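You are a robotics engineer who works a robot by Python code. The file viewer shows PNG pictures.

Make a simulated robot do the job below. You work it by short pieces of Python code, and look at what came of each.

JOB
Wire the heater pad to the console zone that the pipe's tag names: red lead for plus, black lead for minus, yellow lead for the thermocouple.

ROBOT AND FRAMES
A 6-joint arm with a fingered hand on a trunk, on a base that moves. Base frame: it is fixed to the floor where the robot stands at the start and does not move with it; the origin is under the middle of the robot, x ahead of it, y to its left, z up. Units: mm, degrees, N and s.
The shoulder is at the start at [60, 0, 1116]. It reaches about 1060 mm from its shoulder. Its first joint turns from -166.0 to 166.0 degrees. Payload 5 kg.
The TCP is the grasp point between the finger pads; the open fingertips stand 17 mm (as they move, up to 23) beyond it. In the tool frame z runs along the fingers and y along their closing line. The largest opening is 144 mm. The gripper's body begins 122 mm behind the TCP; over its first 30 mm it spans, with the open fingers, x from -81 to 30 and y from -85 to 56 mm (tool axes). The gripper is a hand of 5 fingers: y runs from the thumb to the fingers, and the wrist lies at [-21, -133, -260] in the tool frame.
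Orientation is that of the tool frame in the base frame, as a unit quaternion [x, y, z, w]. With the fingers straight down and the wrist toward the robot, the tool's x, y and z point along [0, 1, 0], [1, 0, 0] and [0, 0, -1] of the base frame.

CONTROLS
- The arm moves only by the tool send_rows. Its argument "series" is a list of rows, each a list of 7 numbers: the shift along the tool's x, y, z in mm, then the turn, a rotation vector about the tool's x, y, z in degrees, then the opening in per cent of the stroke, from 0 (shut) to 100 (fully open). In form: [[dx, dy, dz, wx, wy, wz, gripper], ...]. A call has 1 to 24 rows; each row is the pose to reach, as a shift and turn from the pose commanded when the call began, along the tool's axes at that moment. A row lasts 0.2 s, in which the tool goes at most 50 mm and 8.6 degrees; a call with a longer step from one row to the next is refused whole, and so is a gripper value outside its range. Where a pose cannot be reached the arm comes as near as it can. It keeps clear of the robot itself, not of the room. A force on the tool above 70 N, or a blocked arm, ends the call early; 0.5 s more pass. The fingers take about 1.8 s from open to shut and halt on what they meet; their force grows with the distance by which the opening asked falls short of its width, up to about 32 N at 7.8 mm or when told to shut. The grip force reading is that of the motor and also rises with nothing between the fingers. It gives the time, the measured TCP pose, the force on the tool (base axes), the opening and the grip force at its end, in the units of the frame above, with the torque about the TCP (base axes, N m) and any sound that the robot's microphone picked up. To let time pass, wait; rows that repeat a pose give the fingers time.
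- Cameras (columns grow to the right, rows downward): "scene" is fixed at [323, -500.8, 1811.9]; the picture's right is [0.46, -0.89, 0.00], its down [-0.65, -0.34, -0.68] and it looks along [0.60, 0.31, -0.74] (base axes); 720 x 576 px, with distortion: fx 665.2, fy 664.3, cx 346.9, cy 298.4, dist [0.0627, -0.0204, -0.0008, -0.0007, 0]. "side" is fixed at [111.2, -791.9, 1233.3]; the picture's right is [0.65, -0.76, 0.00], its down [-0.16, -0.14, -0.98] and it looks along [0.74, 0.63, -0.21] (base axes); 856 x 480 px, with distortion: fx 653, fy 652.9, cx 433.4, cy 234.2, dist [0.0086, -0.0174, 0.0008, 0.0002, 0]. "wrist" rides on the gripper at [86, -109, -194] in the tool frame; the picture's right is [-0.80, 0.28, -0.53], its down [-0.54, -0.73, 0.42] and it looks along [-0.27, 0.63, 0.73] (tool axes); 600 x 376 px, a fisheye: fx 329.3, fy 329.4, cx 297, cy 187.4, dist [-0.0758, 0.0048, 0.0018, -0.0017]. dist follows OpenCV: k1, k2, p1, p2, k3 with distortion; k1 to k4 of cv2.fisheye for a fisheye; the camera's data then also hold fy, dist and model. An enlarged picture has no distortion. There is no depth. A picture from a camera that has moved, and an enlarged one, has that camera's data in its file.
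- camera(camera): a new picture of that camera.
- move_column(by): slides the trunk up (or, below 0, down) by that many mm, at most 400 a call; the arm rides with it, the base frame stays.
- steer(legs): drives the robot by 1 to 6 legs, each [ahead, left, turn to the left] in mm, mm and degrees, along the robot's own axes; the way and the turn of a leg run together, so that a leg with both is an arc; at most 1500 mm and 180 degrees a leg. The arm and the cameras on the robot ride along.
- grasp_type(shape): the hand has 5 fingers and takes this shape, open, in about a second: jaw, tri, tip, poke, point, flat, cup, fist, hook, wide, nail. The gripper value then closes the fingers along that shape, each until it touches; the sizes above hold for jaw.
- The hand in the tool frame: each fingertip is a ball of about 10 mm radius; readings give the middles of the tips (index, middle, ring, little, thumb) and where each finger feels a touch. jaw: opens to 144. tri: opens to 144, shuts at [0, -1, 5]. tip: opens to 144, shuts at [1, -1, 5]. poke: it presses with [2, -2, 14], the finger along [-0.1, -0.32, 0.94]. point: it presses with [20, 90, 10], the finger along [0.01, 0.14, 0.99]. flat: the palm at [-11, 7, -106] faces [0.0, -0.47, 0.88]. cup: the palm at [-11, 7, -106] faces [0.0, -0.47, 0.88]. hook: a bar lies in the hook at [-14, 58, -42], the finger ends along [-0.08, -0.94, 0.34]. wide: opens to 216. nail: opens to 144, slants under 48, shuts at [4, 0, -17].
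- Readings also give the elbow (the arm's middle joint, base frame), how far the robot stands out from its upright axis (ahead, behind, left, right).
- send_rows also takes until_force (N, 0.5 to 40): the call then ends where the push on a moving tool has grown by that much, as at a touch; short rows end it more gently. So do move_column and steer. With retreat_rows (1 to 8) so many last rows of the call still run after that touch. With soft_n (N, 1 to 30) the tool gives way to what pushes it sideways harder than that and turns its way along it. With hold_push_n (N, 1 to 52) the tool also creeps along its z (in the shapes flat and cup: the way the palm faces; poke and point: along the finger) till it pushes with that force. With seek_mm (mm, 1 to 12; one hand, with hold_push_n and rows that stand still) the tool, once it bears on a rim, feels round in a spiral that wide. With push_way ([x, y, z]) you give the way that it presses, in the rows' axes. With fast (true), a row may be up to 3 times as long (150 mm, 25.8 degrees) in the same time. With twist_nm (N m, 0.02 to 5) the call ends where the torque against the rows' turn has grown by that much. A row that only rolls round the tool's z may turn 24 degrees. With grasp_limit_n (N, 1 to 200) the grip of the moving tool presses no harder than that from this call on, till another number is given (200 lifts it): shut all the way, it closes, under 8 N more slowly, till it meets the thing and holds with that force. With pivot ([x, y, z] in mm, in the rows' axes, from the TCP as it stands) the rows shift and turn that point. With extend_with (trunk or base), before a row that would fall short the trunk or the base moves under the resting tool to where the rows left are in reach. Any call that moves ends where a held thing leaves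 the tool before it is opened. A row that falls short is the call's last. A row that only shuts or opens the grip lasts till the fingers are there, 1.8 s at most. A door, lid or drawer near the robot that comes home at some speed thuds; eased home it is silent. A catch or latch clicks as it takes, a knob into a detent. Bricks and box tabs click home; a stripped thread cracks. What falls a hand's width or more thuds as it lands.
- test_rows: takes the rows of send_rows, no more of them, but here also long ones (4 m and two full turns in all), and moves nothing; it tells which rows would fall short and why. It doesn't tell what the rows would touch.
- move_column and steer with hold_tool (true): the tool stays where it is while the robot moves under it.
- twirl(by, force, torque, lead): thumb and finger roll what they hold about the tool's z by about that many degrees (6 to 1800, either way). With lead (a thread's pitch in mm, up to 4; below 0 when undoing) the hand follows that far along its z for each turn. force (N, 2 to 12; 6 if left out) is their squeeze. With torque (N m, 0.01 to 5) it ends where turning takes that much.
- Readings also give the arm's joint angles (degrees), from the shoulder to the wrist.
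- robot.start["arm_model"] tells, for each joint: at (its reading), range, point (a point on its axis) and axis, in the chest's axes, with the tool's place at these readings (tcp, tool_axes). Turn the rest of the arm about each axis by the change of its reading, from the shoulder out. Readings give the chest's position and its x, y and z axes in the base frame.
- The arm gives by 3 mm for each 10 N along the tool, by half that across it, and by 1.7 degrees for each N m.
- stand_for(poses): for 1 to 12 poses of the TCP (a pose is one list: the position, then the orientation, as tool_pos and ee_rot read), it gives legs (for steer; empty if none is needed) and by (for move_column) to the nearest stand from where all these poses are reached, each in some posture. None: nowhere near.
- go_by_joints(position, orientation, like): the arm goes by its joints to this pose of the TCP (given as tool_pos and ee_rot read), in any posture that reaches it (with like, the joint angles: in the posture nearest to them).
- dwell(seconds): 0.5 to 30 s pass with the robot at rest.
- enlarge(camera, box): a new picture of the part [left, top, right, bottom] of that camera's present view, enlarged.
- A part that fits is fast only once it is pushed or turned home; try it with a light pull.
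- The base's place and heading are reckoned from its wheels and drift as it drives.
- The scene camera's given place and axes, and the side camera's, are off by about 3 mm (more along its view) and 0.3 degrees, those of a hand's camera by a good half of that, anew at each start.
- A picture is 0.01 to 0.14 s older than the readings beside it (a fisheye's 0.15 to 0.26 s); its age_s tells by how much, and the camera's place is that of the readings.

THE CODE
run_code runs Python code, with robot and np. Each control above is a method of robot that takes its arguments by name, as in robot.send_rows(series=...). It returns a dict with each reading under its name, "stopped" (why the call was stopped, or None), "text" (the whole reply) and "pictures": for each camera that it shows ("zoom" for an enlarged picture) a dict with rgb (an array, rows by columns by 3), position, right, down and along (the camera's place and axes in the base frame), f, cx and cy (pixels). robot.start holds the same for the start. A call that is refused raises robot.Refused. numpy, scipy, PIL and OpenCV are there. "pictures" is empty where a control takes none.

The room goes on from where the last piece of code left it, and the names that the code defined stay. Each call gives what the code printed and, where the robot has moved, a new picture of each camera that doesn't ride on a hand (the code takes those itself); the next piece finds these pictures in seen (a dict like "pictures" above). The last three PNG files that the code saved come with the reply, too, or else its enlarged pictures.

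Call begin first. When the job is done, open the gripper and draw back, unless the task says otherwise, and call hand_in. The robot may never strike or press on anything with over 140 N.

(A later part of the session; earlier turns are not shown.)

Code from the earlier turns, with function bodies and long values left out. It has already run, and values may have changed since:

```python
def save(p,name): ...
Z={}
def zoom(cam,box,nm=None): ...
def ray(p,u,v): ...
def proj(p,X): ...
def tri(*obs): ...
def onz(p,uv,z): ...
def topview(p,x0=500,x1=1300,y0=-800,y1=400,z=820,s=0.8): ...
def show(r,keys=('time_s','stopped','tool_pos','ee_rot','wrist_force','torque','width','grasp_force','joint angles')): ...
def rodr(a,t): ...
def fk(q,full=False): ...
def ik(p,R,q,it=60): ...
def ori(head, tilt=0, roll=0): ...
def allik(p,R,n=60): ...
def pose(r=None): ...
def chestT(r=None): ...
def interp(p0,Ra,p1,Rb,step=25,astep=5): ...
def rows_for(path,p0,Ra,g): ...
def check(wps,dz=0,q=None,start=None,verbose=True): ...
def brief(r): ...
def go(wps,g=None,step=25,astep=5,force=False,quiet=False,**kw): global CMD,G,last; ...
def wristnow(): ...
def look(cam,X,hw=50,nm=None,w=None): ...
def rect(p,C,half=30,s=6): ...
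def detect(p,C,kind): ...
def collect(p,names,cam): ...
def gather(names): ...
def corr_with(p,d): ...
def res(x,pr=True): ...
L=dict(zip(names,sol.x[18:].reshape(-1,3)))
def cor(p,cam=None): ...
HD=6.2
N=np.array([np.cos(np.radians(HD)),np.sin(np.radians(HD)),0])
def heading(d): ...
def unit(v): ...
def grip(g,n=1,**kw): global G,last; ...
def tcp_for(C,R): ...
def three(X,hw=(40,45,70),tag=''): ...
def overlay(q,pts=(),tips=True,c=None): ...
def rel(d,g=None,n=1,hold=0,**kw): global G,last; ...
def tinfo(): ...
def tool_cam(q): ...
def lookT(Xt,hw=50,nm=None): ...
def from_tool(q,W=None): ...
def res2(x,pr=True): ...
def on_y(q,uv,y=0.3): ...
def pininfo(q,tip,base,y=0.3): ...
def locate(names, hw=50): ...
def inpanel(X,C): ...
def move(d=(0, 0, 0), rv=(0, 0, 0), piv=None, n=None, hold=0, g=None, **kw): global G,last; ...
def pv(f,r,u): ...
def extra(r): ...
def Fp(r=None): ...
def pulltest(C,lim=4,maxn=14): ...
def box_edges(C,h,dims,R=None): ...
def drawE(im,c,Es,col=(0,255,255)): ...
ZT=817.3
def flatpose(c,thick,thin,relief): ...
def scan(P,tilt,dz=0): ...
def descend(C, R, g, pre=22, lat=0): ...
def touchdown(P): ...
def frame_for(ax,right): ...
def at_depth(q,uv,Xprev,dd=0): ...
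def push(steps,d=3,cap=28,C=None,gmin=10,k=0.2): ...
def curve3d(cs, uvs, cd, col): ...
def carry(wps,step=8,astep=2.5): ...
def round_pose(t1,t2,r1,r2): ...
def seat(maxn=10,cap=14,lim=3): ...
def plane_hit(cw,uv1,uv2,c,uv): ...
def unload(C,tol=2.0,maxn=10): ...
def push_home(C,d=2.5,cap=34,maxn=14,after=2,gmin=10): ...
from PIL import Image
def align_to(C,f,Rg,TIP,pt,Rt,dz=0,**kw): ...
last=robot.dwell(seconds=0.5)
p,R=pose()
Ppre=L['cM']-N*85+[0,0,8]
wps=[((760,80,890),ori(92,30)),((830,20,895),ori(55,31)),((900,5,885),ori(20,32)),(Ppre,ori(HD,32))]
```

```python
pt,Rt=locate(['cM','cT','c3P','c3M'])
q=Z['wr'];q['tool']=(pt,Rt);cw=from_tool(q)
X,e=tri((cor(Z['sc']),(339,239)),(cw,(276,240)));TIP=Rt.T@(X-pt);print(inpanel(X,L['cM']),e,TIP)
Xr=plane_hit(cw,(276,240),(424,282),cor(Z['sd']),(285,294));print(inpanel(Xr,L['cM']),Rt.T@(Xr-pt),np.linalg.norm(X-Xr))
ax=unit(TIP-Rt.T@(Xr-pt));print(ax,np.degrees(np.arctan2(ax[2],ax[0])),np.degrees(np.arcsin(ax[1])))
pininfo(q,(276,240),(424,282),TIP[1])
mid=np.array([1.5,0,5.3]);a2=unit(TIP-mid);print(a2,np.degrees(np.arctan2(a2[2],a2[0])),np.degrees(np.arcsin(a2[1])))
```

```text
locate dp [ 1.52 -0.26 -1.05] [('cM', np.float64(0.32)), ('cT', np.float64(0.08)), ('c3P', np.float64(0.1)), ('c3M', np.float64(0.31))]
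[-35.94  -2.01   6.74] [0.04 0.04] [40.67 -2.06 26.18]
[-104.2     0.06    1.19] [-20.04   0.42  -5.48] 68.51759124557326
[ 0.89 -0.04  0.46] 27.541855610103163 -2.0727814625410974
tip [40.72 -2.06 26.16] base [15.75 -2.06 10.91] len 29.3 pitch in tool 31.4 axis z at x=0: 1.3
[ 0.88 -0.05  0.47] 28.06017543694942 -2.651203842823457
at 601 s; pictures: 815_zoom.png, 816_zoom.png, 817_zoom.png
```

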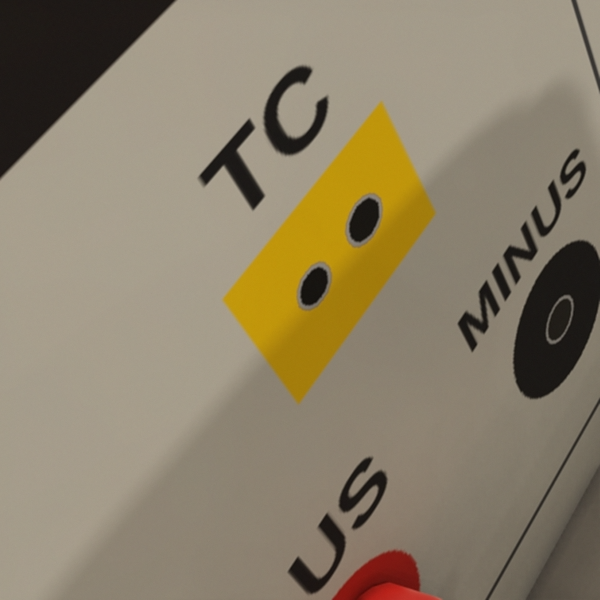

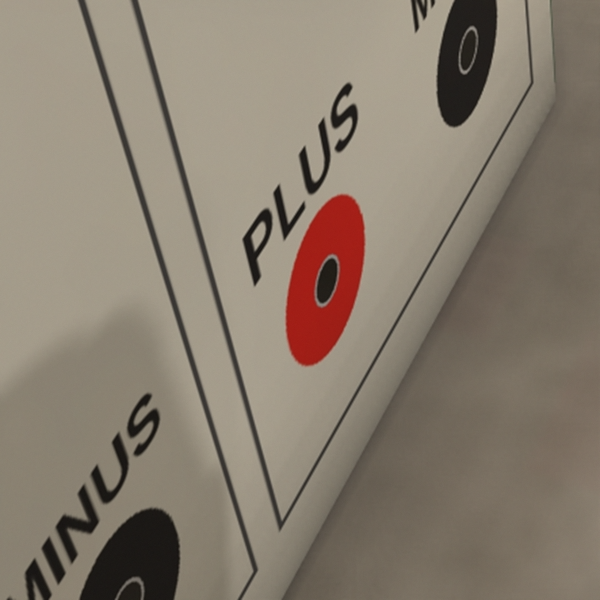

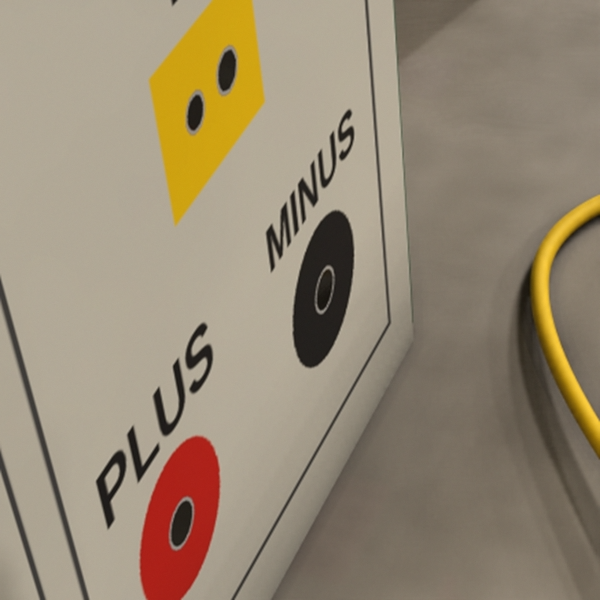

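```python
C=L['cM']
ax=unit(np.array([np.cos(np.radians(28.3)),-0.038,np.sin(np.radians(28.3))]))
Rg=frame_for(ax,np.array([0,1.,0]))
align_to(C,-10,Rg,TIP,pt,Rt,until_force=4);tinfo()
last=robot.dwell(seconds=0.6);tinfo()
pt,Rt=locate(['cM','cT','c3P','c3M']);print(inpanel(pt+Rt@TIP,C),Rt@ax-N)
look('scene',C-N*20,25,'sc');look('side',C-N*40,45,'sd');q=lookT([30,-2,18],45,'wr')
```

```text
d [26.01  0.8  -6.74] rv [-0.69  3.84 -1.85]
t 603.0 stop None p [960.4  17.  867.2] F [-0.06, -0.35, -0.38] T [0.02, 0.01, 0.02] w 9.2 gf 14.1 q [-30.9, 28.9, 0.0, 73.8, -74.1, 92.2, 109.3]
tips [1.4, 14.0, 6.1] [2.2, -17.1, 3.0] touch [[1.4, 8.7, 6.3], None, None, None, [1.9, -9.9, 5.2]]
tips [1.4, 14.0, 6.1] [2.2, -17.1, 3.0] touch [[1.2, 8.9, 5.9], None, None, None, [2.4, -9.4, 5.6]]
locate dp [ 1.18 -0.02  0.02] [('cM', np.float64(0.14)), ('cT', np.float64(0.09)), ('c3P', np.float64(0.04)), ('c3M', np.float64(0.08))]
[-8.91 -0.04  0.51] [-0.  0. -0.]
at 604 s; pictures: scene, side, sc.png, sd.png, wr.png
```

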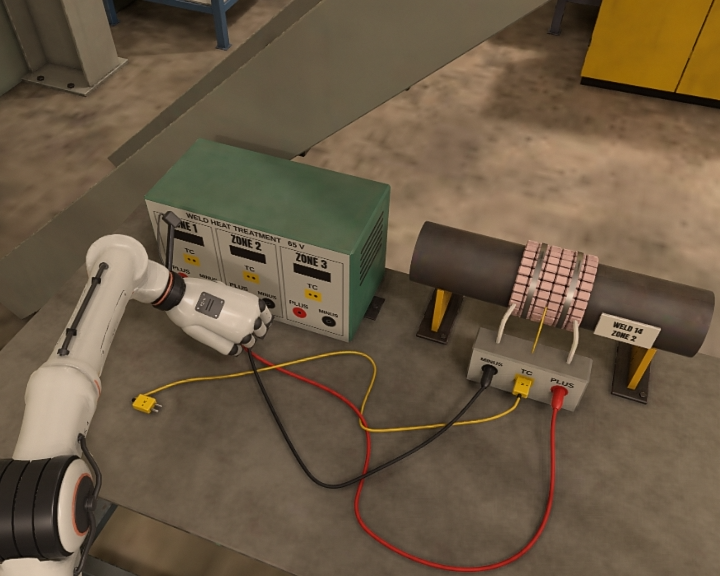

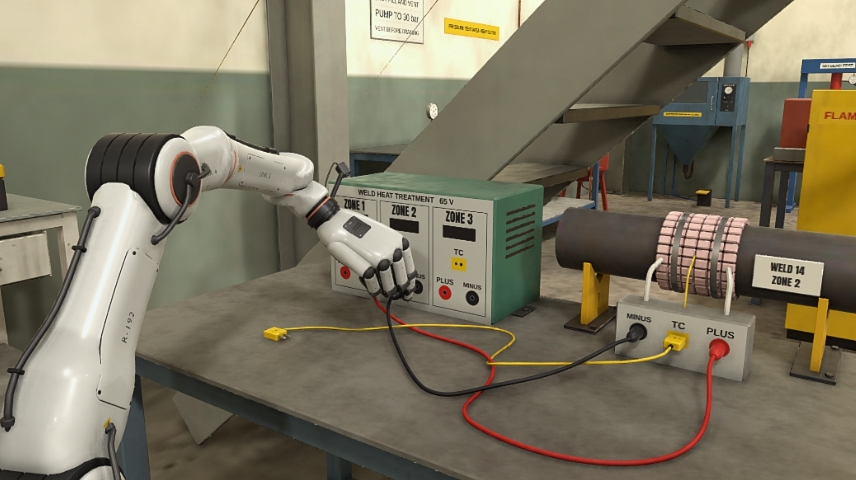

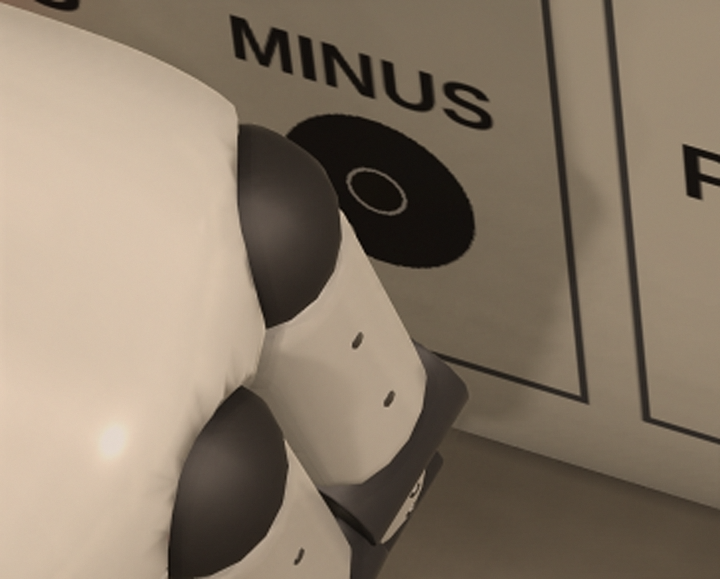

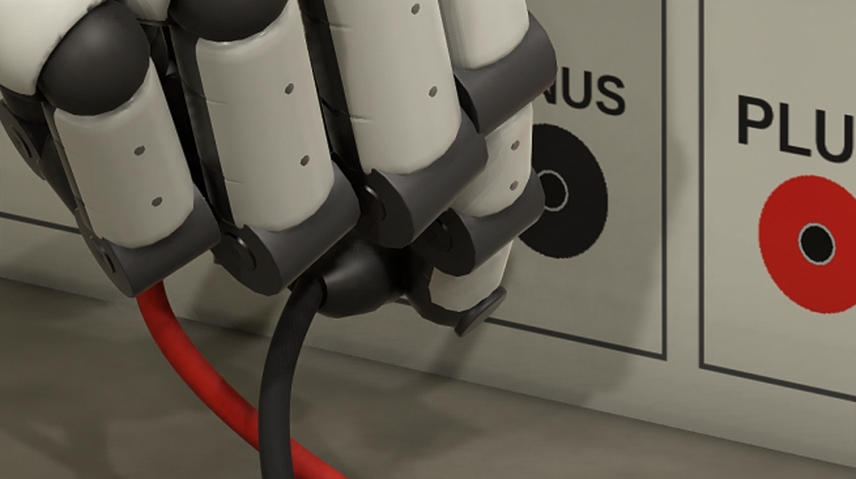

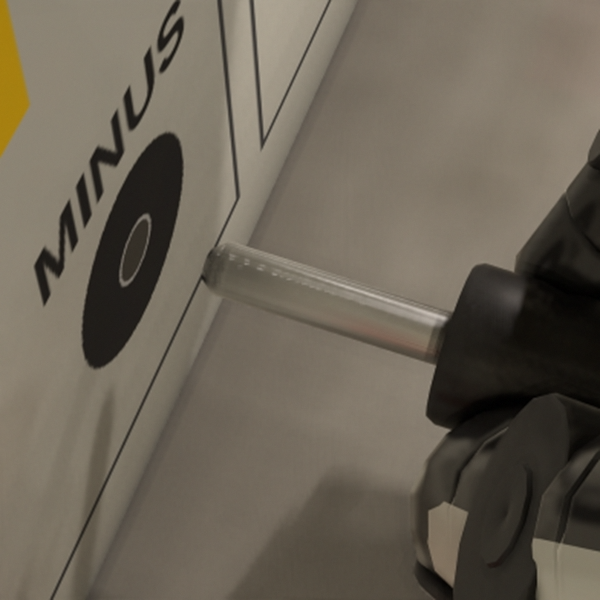

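```python
T2=at_depth(Z['wr'],(205,265),TIP);print(T2,inpanel(pt+Rt@T2,C))
e=inpanel(pt+Rt@T2,C)
move(pv(5,-e[1],-e[2]),n=3,hold=2,until_force=4)
q=lookT([36,-2,22],30,'pin')
move(pv(11,0,0),n=8,hold=2,until_force=5);print(inpanel(pose()[0],C),Fp());tinfo()
q=lookT([30,-2,18],45,'wr')
```

```text
[41.04 -1.81 26.13] [-8.62  0.21  0.73]
t 604.8 stop None p [964.8  18.8 866.3] F [0.49, -0.03, -0.23] T [0.01, -0.01, -0.01] w 9.2 gf 13.9 q [-30.7, 29.6, 0.0, 72.8, -74.1, 92.2, 109.0]
t 607.0 stop None p [976.2  20.4 867. ] F [-0.31, -0.72, -0.81] T [-0.01, -0.01, 0.03] w 9.2 gf 14.4 q [-30.4, 31.6, 0.0, 69.8, -74.2, 92.9, 107.8]
[-42.37  -1.35   4.08] [-0.39  0.68 -0.81]
tips [1.4, 14.0, 6.1] [2.2, -17.1, 3.0] touch [[0.7, 8.2, 6.1], None, None, None, [2.5, -9.2, 4.1]]
at 607 s; pictures: scene, side, pin.png, wr.png
```

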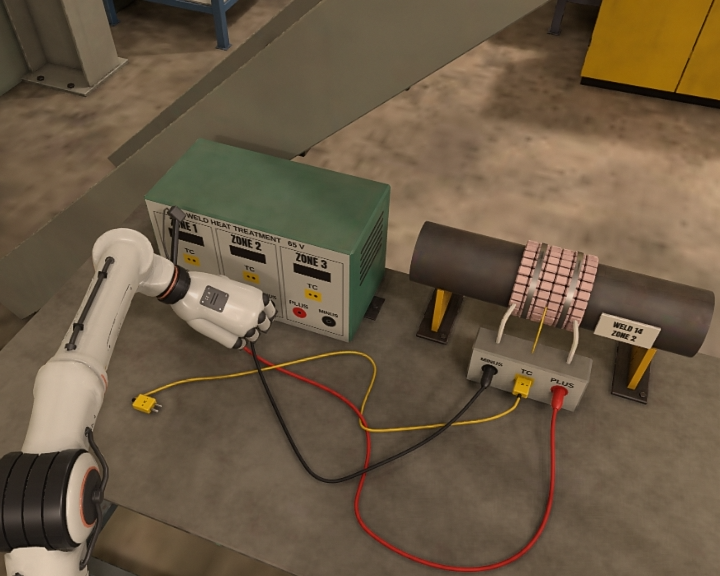

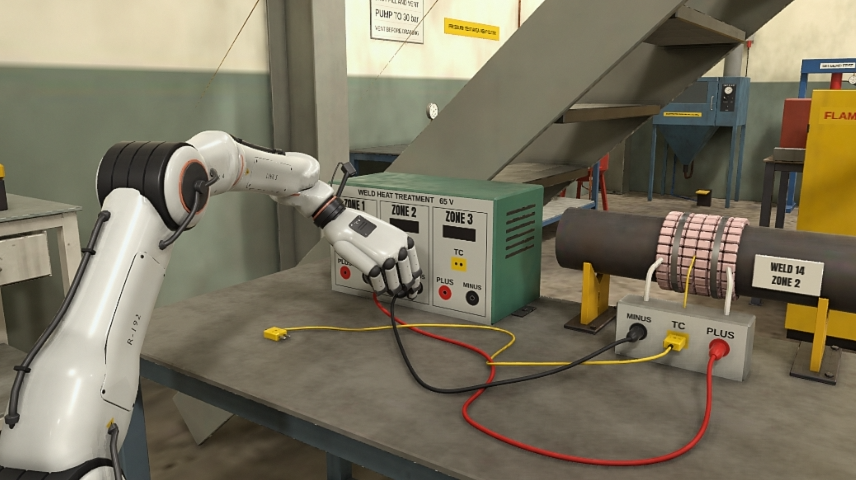

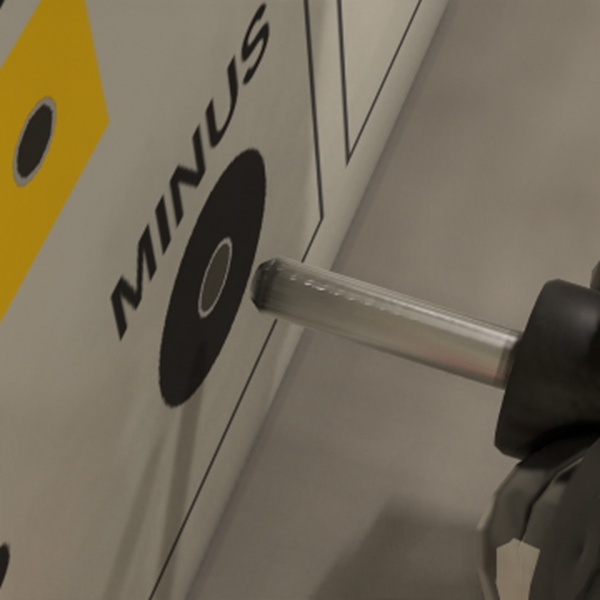

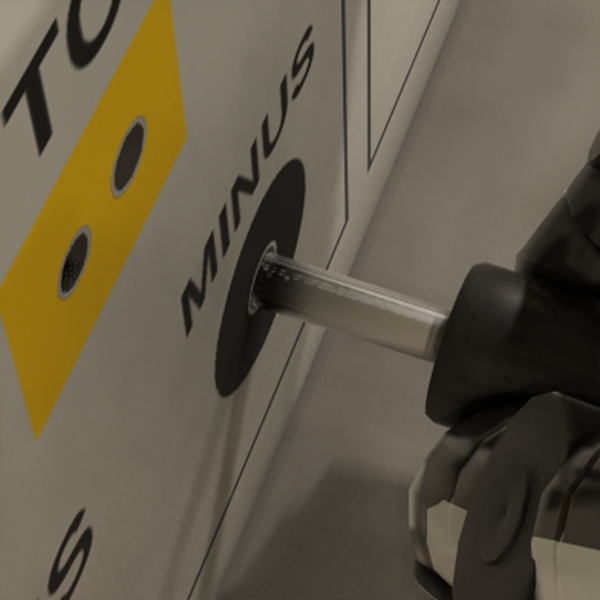

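```python
push(4,d=2.5,cap=9,C=C,gmin=8);tinfo()
q2=lookT([20,-2,12],60,'pin');look('side',C-N*40,45,'sd');
```

```text
[-40.25   0.39   3.18] F [ 0.39 -0.22 -0.48] gf 14.1 w 9.1 None
[-36.91   0.25   5.38] F [-1.37  0.41 -0.38] gf 16.0 w 6.9 None
[-35.08   0.04   3.68] F [-2.17 -1.34 -0.23] gf 32.1 w 6.9 None
[-32.38   0.14   2.78] F [-5.1  -1.17  0.57] gf 31.8 w 7.2 None
tips [2.1, 12.7, 5.5] [-0.1, -16.1, 4.0] touch [[2.3, 8.5, 6.2], None, None, None, [-0.6, -9.8, 4.3]]
at 612 s; pictures: scene, side, pin.png, sd.png
```

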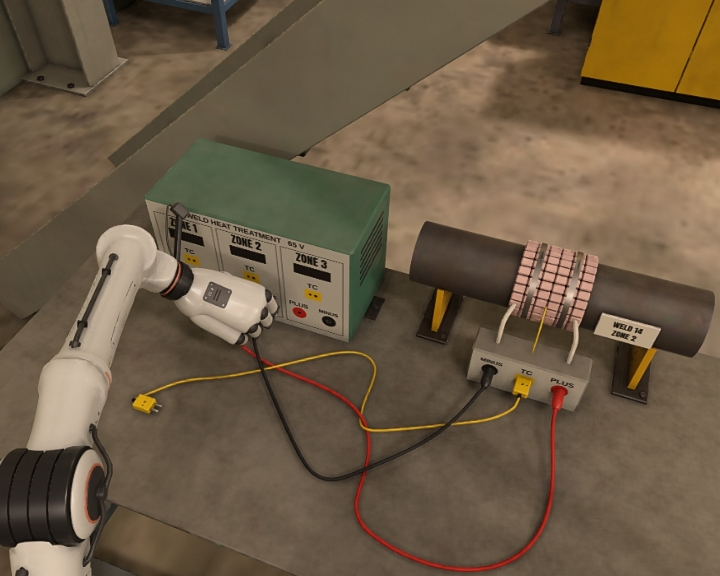

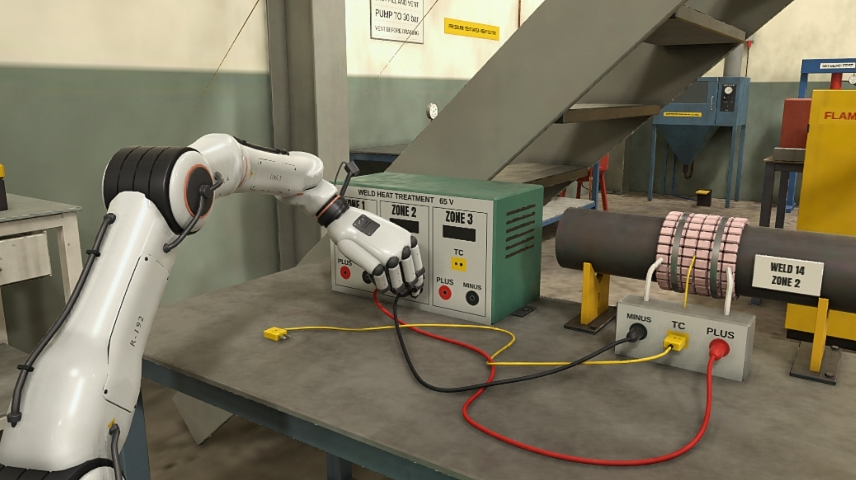

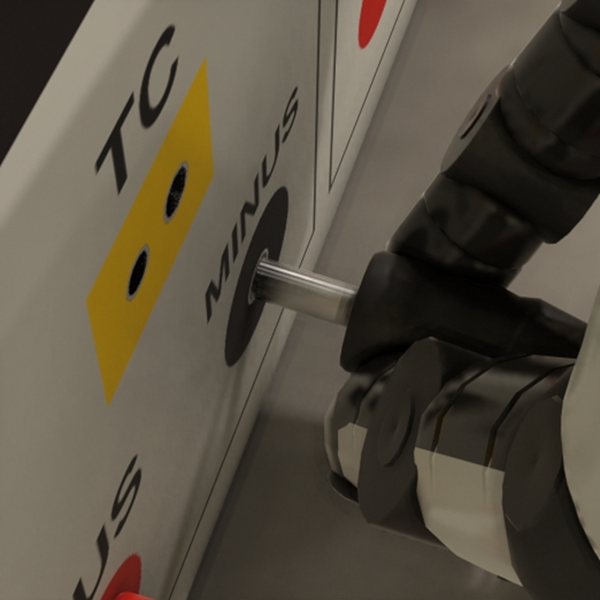

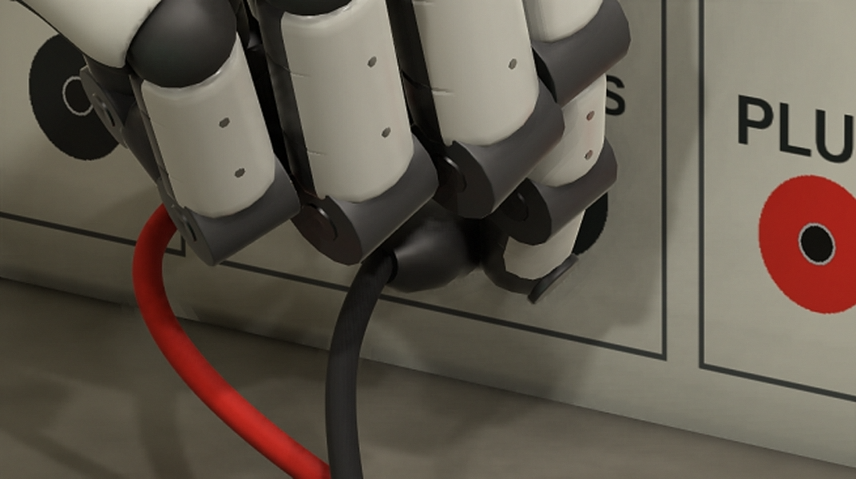

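```python
unload(C)
grip(20,n=3);brief(last)
e=inpanel(pose()[0],C);move(pv(-41.5-e[0],1.2-e[1],2.9-e[2]),hold=1)
grip(0,n=4,grasp_limit_n=200);last=robot.dwell(seconds=0.5);brief(last);tinfo();print(inpanel(pose()[0],C),Fp())
q2=lookT([20,-2,12],60,'pin')
```

```text
unloaded [-32.84  -0.22   2.68] [ 0.38 -1.2  -0.14]
t 614.9 stop None p [984.6  19.4 866.5] F [0.19, 0.25, -0.06] T [-0.02, 0.02, 0.0] w 28.2 gf 0.0 q [-30.0, 33.0, 0.0, 67.6, -74.2, 93.2, 106.8]
t 615.8 stop None p [979.   18.8 865.6] F [-0.6, -0.6, 0.1] T [0.0, 0.03, 0.0] w 27.7 gf 0.1 q [-30.2, 31.8, 0.0, 69.6, -74.1, 92.7, 107.8]
t 618.3 stop None p [979.2  18.6 865.4] F [0.36, -1.25, 0.38] T [-0.02, 0.0, -0.06] w 12.3 gf 32.0 q [-30.2, 31.9, 0.0, 69.5, -74.1, 92.8, 107.7]
tips [0.9, 15.6, 6.4] [0.2, -17.4, 3.5] touch [[0.8, 9.8, 4.4], None, None, None, [0.0, -9.2, 4.3]]
[-39.59   0.76   2.48] [0.22 1.28 0.38]
at 618 s; pictures: scene, side, pin.png
```

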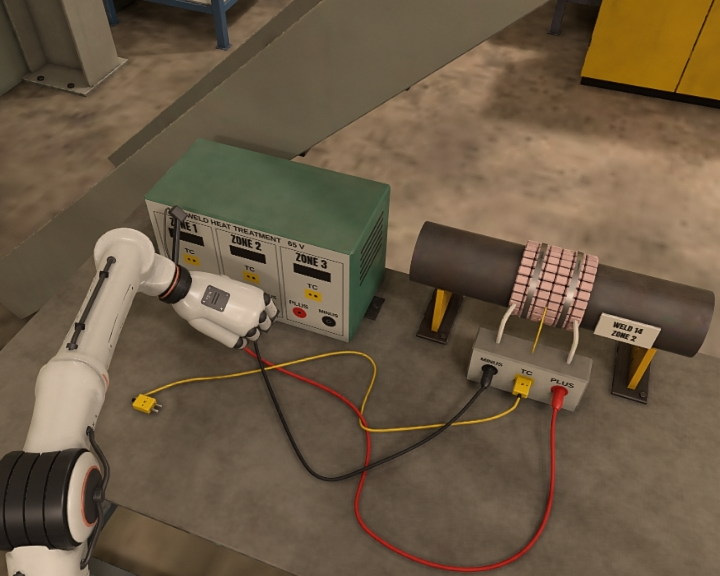

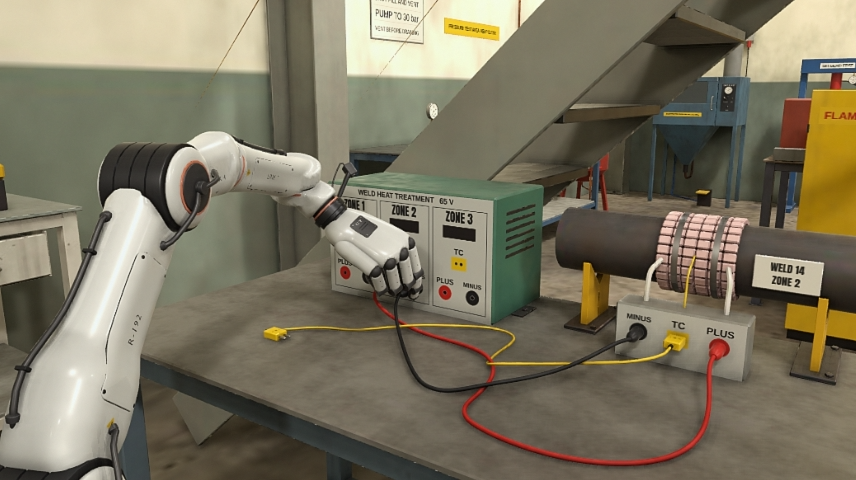

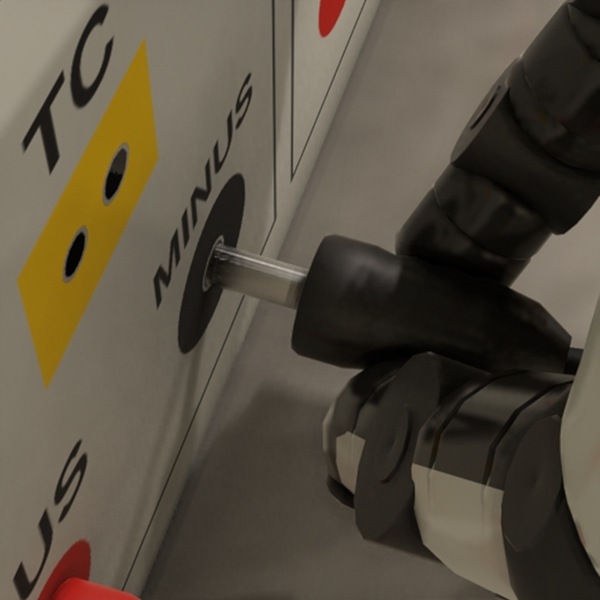

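```python
s=push_home(C,after=1,cap=30);print('snap',s);tinfo()
q2=lookT([20,-2,12],60,'pin');look('side',C-N*40,45,'sd');
```

```text
[-38.54   0.37   1.78] F [-3.79  0.72  0.5 ] gf 31.8 w 12.3 None
[-36.47   0.8    1.68] F [-4.71  0.94  0.31] gf 31.9 w 12.3 None
[-35.9    1.06   3.38] F [-8.5   0.48  0.25] gf 31.6 w 12.8 None
[-35.67   0.78   3.58] F [-13.03   0.16   0.07] gf 32.3 w 12.8 None
[-34.56   0.8    2.58] F [-15.3    0.55  -0.1 ] gf 32.3 w 12.4 None
[-30.92   0.6    2.78] F [-13.63   0.31   0.35] gf 31.8 w 12.4 None
[-28.71   0.63   1.88] F [-15.14   0.32   0.44] gf 31.9 w 12.4 None
[-26.52   0.87   4.28] F [-14.1    0.44  -0.44] gf 31.8 w 12.4 None
[-23.43   1.11   3.08] F [-15.85  -0.17   0.16] gf 32.2 w 12.4 None
   >> heard: snap
[-22.9    0.86   3.08] F [-20.6    1.83   0.38] gf 32.4 w 12.4 None
snap True
tips [0.9, 15.6, 6.4] [-1.6, -15.6, 3.0] touch [[0.9, 10.4, 5.0], None, None, None, [-0.5, -9.0, 3.1]]
at 629 s; pictures: scene, side, pin.png, sd.png
```

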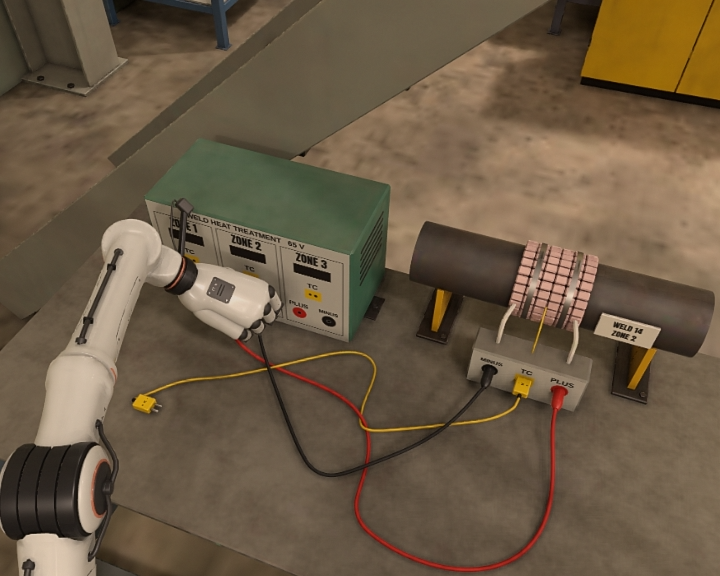

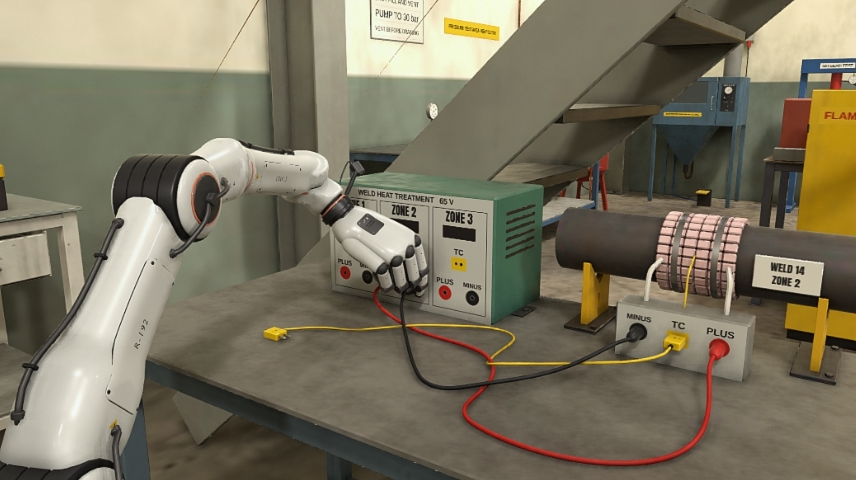

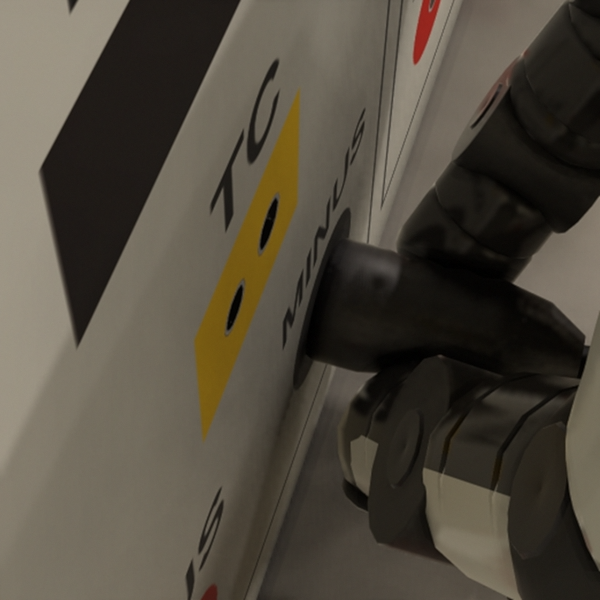

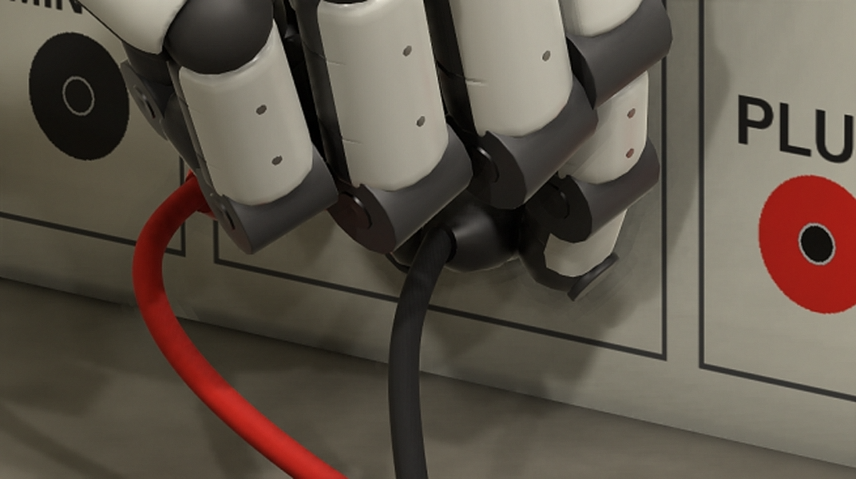

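```python
pulltest(C,4)
q2=lookT([20,-2,12],60,'pin')
move(pv(1.2,0,0),n=1,hold=1)
grip(20,n=3)
move(pv(-20,0,45),n=8);move(pv(-80,0,40),n=6)
go([((800,-150,1020),ori(20,20)),((780,-450,1050),ori(6,15))])
look('scene',(750,100,825),40,'sc');look('side',(750,100,825),45,'sd');
sc=robot.camera(camera='scene')['pictures']['scene'];sc['cam']='scene'
Image.fromarray(topview(cor(sc),550,1150,-650,250,820,1.0)).save('top.png')
```

```text
[-23.43   1.11   3.08] F [-13.75  -0.75   0.55] gf 32.0
[-24.41  -0.01   4.18] F [-3.94  0.63  1.59] gf 31.8
[-24.51  -0.02   4.18] F [-2.33  0.12 -0.4 ] gf 32.0
[-24.75   0.26   4.18] F [ 1.31 -2.59  0.45] gf 31.6
[-24.87   2.36   2.78] F [ 7.27 -4.75  0.43] gf 31.7
t 634.4 stop None p [994.1  18.6 865.8] F [5.5, 4.8, 1.0] T [0.02, 0.04, 0.0] w 12.0 gf 32.4 q [-29.5, 34.4, 0.0, 65.6, -74.2, 93.2, 106.0]
t 639.1 stop None p [972.6  16.7 912. ] F [0.0, 0.6, 0.3] T [-0.01, 0.04, -0.01] w 30.3 gf 0.1 q [-30.4, 30.3, 0.0, 65.5, -75.6, 97.9, 101.6]
t 640.8 stop None p [892.6   8.5 949.9] F [0.8, -1.3, -0.2] T [0.03, -0.02, 0.03] w 30.3 gf 0.0 q [-33.8, 16.5, 0.0, 79.7, -76.8, 100.6, 103.1]
t 646.1 stop None p [ 780.8 -449.2 1050.3] F [0.5, -0.2, 0.3] T [-0.02, 0.01, 0.03] w 30.2 gf 0.0 q [20.7, -2.5, 0.0, 85.0, -51.9, 82.2, 48.0]
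at 646 s; pictures: scene, side, sc.png, sd.png, top.png
```

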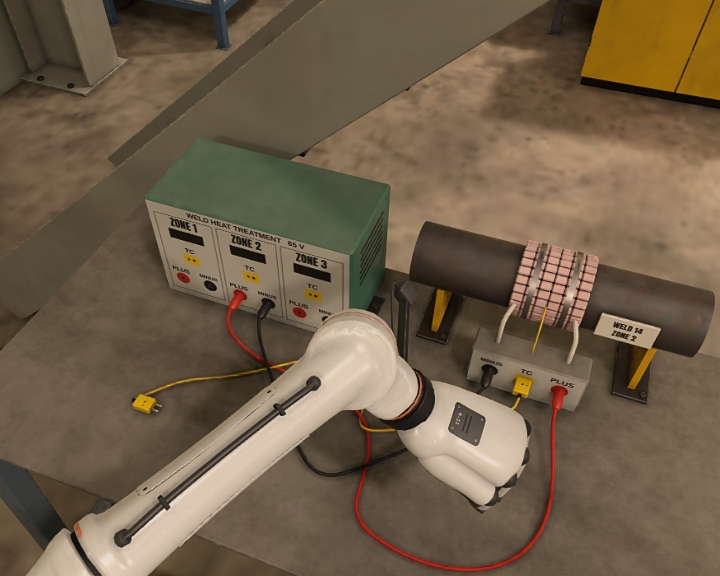

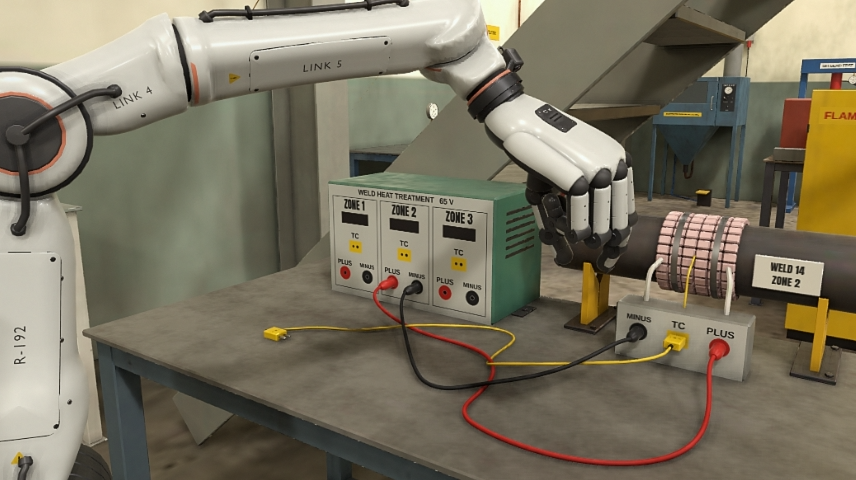

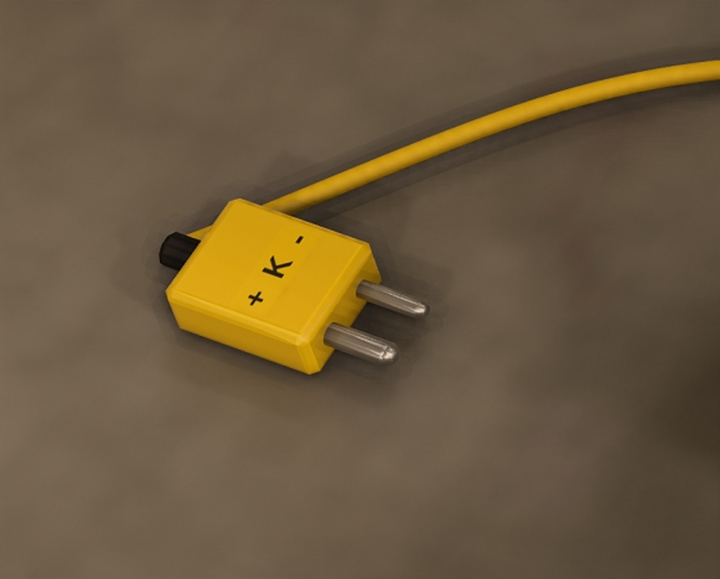

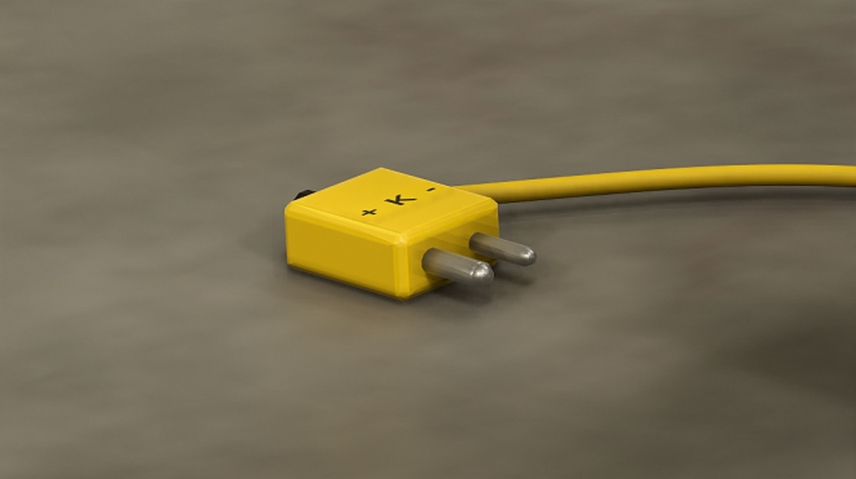

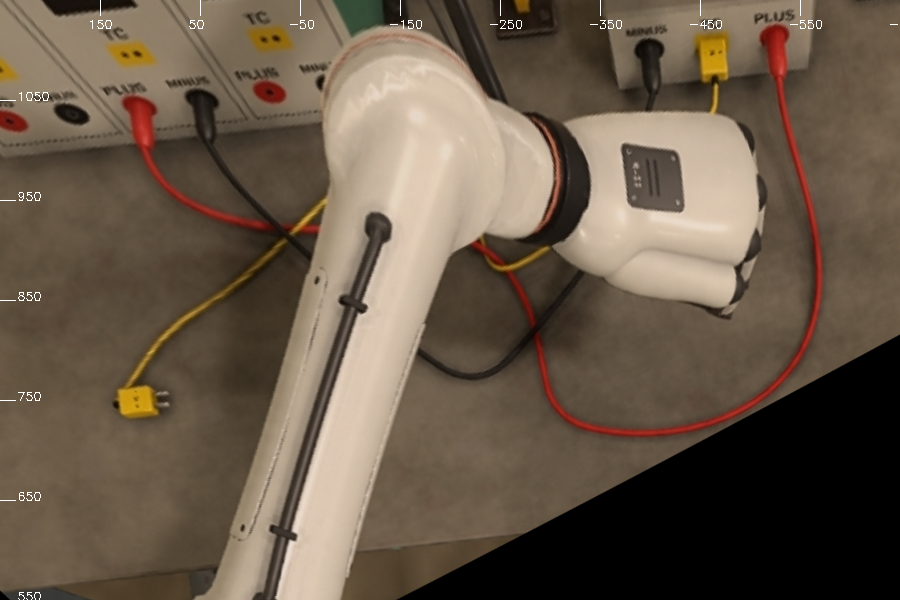

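```python
cs=cor(Z['sc']);cd=cor(Z['sd'])
Cy,hy=flatpose(cs,(394,355),(428,311),(166,246));print(Cy,hy)
print(tri((cs,(394,355)),(cd,(488,273))),tri((cs,(428,311)),(cd,(533,257))))
print(onz(cs,(290,204),819.5),onz(cs,(400,158),819.5),onz(cs,(560,102),819.5))
for P_ in [(745,105,845),(750,140,845),(790,140,860)]:
    print(P_,scan(P_,0),scan(P_,10),scan(P_,30))
```

```text
pins [744.47  78.33 823.65] [755.5   78.84 823.65] 11.033234515186377 len 54.98087194429599 heading -83.50457813631357 thick on right: True
[746.59 108.39 823.65] 276.49542186368643
(array([743.81,  77.49, 825.13]), array([0.04, 0.04])) (array([754.77,  78.35, 824.78]), array([0.29, 0.29]))
[764.61 120.82 819.5 ] [783.38 108.62 819.5 ] [808.98  88.96 819.5 ]
(745, 105, 845) [(-25, array([-40.,  35.,   0.,  62., -85., 157.,  83.])), (235, array([ -21.,   31.,    0.,   69.,  -15.,  127., -169.]))] [(-40, array([-41.,  37.,   0.,  60., -90., 164.,  96.])), (235, array([ -23.,   38.,    0.,   58.,  -29.,  144., -172.]))] [(-45, array([-47.,  38.,   0.,  63., -98., 162., 115.])), (210, array([ -20.,   48.,    0.,   47.,  -32.,  156., -150.]))]
(750, 140, 845) [(-15, array([-43.,  38.,   0.,  58., -88., 156.,  77.])), (235, array([ -24.,   34.,    0.,   63.,  -14.,  128., -166.]))] [(-30, array([-44.,  39.,   0.,  56., -92., 162.,  91.])), (235, array([ -26.,   43.,    0.,   50.,  -29.,  146., -170.]))] [(-35, array([-50.,  39.,   0.,  62., -95., 154., 116.])), (205, array([ -21.,   50.,    0.,   44.,  -22.,  149., -137.]))]
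(790, 140, 860) [(-5, array([-42.,  41.,   0.,  51., -92., 154.,  66.])), (235, array([ -22.,   43.,    0.,   47.,  -22.,  140., -171.]))] [(-20, array([-43.,  42.,   0.,  50., -96., 159.,  81.])), (225, array([ -23.,   50.,    0.,   36.,  -30.,  152., -164.]))] [(-30, array([-49.,  41.,   0.,  56., -98., 153., 109.])), (195, array([ -18.,   56.,    0.,   31.,  -19.,  150., -128.]))]
at 646 s; pictures: none, as the robot has not moved
```

```python
ay=np.array([np.cos(np.radians(hy)),np.sin(np.radians(hy)),0])
Cg=Cy+ay*4+[-1.2,0,0];Rr=ori(hy-180,8)
P=tcp_for(np.r_[Cg[:2],ZT+13],Rr)
wps=[((780,-200,1030),ori(40,10)),((760,30,980),ori(85,8)),(P+[0,0,80],Rr)]
print(check(wps))
go(wps[:2],g=23)
P=descend(Cg,Rr,23,pre=22)
last=robot.dwell(seconds=0.5);brief(last);tinfo()
q=lookT([5,-2,15],70,'wr')
Image.fromarray(overlay(q,[Cy+[0,0,6.35],Cy-ay*25])).save('wr.png')
look('side',np.r_[Cy[:2],835],45,'sd');
```

```text
[ 780. -200. 1030.] [ -5.69 -12.91   0.    97.07 -49.72  80.57  39.81] smin 101 maxstep 2 True
   [760.  30. 980.] [-25.33 -11.95   0.   102.93 -31.88  63.07  20.75] smin 101 maxstep 2 True
   [745.92 103.8  914.76] [-31.66  -8.62   0.   108.87 -26.25  50.82  20.76] smin 89 maxstep 2 True
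(True, np.float64(88.8235562157509), array([-31.66,  -8.62,   0.  , 108.87, -26.25,  50.82,  20.76]))
t 650.9 stop None p [761.   29.3 980.2] F [-0.2, -0.1, -0.5] T [0.03, 0.02, -0.03] w 30.6 gf 0.1 q [-25.0, -11.6, 0.0, 102.4, -31.7, 63.6, 20.3]
t 653.0 stop None p [745.6 105.5 895.2] F [0.0, -0.1, 0.7] T [0.0, 0.01, -0.01] w 30.6 gf 0.0 q [-31.5, -8.4, 0.0, 111.4, -25.8, 47.4, 22.5]
t 655.2 stop None p [746.1 102.2 856.5] F [0.04, 0.05, -0.22] T [-0.03, -0.02, -0.01] w 30.6 gf 0.0 q [-31.2, -7.4, 0.0, 115.9, -25.5, 41.1, 26.1]
tips [1.3, 26.7, 6.0] [-0.1, -27.7, 5.1] touch None
at 655 s; pictures: scene, side, wr.png, sd.png
```

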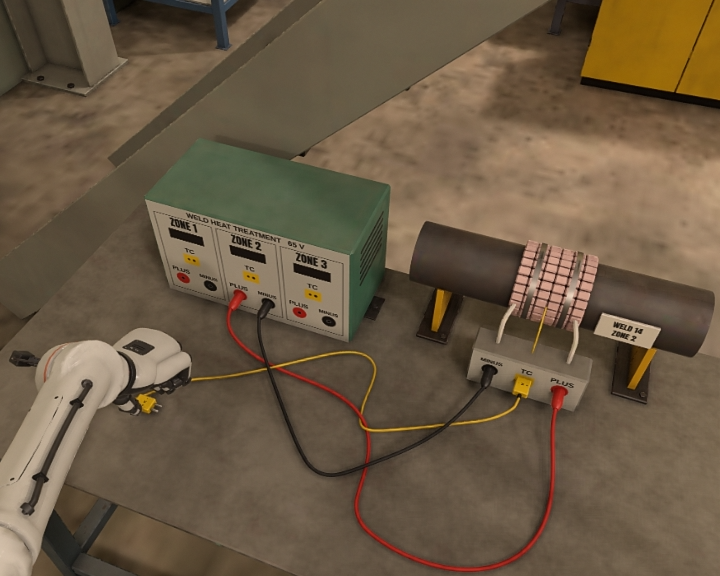

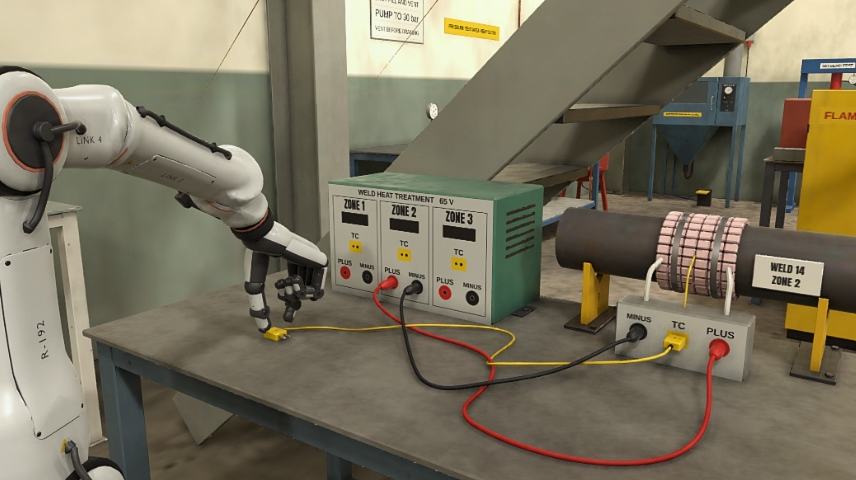

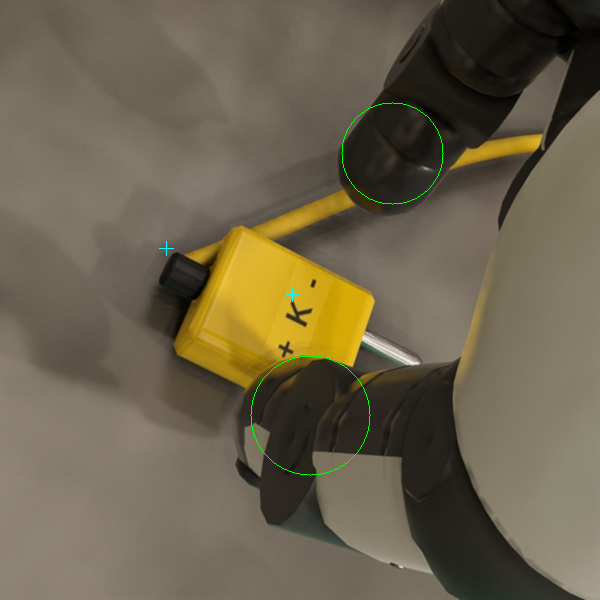

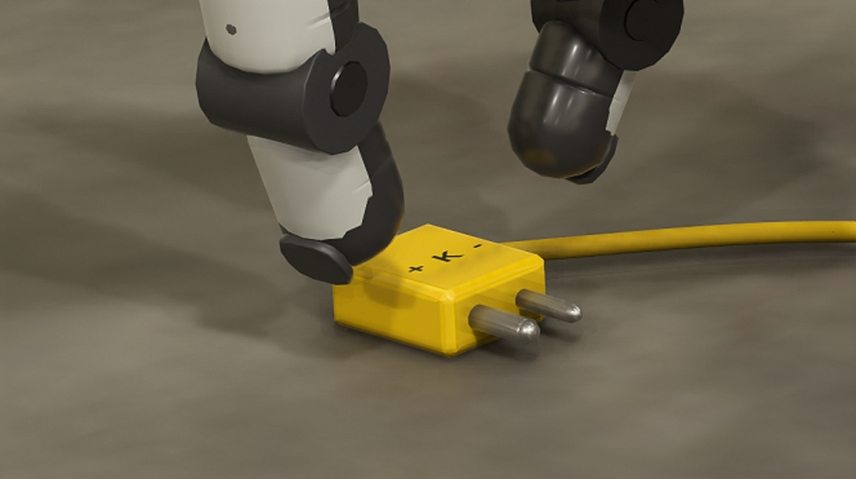

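```python
move([-2,0,0],n=1,hold=1)
touchdown(P)
move([0,0,-1.0],n=1,hold=1)
grip(0,n=5,grasp_limit_n=12);last=robot.dwell(seconds=0.5);brief(last);tinfo()
move([0,0,12],n=6,hold=2);tinfo()
q=lookT([5,-2,15],70,'wr')
p,R=pose();look('side',p+[0,0,-15],45,'sd');
```

```text
t 655.8 stop None p [745.1 102.6 857.1] F [0.2, -0.5, -0.4] T [0.02, 0.02, 0.0] w 30.6 gf 0.1 q [-31.4, -7.7, 0.0, 116.2, -25.7, 41.1, 26.3]
t 657.0 stop None p [747.2 102.5 840.4] F [0.3, 0.7, 1.1] T [0.0, -0.03, 0.03] w 30.7 gf 0.1 q [-31.2, -6.8, 0.0, 117.6, -25.6, 38.4, 27.8]
t 658.2 stop stopped in row 4: the force on the tool changed by as much as was asked; the commanded pose now lies on the row's line, as far along as the tool got p [747.1 102.6 840.4] F [-0.4, -1.0, 0.6] T [0.02, -0.04, -0.02] w 30.2 gf 0.1 q [-31.2, -6.8, 0.0, 117.7, -25.7, 38.4, 27.9]
z 840.4 expected 834.756206309337
tips [-0.1, 25.7, 6.2] [-0.1, -27.7, 5.1] touch None
t 659.1 stop None p [746.7 102.7 839.9] F [-0.4, 0.0, 1.9] T [0.0, -0.01, 0.01] w 32.3 gf 0.0 q [-31.3, -6.9, 0.0, 117.8, -25.8, 38.3, 28.1]
t 661.5 stop None p [745.5 102.  840.9] F [0.0, -0.9, 3.0] T [-0.03, 0.0, -0.01] w 16.3 gf 11.9 q [-31.3, -6.9, 0.0, 117.7, -25.7, 38.5, 28.0]
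tips [1.0, 18.7, 6.2] [-0.1, -21.1, 5.2] touch [[0.0, 11.6, 8.0], None, None, None, [-0.5, -13.8, 7.6]]
t 663.1 stop None p [745.7 102.4 851.1] F [-0.05, 0.2, -0.43] T [-0.04, 0.02, 0.01] w 15.8 gf 12.0 q [-31.1, -7.3, 0.0, 116.5, -25.4, 40.2, 26.4]
tips [1.0, 18.7, 6.2] [-0.1, -21.1, 5.2] touch [[0.3, 11.6, 7.6], None, None, None, [-0.6, -13.4, 8.4]]
at 663 s; pictures: scene, side, wr.png, sd.png
```

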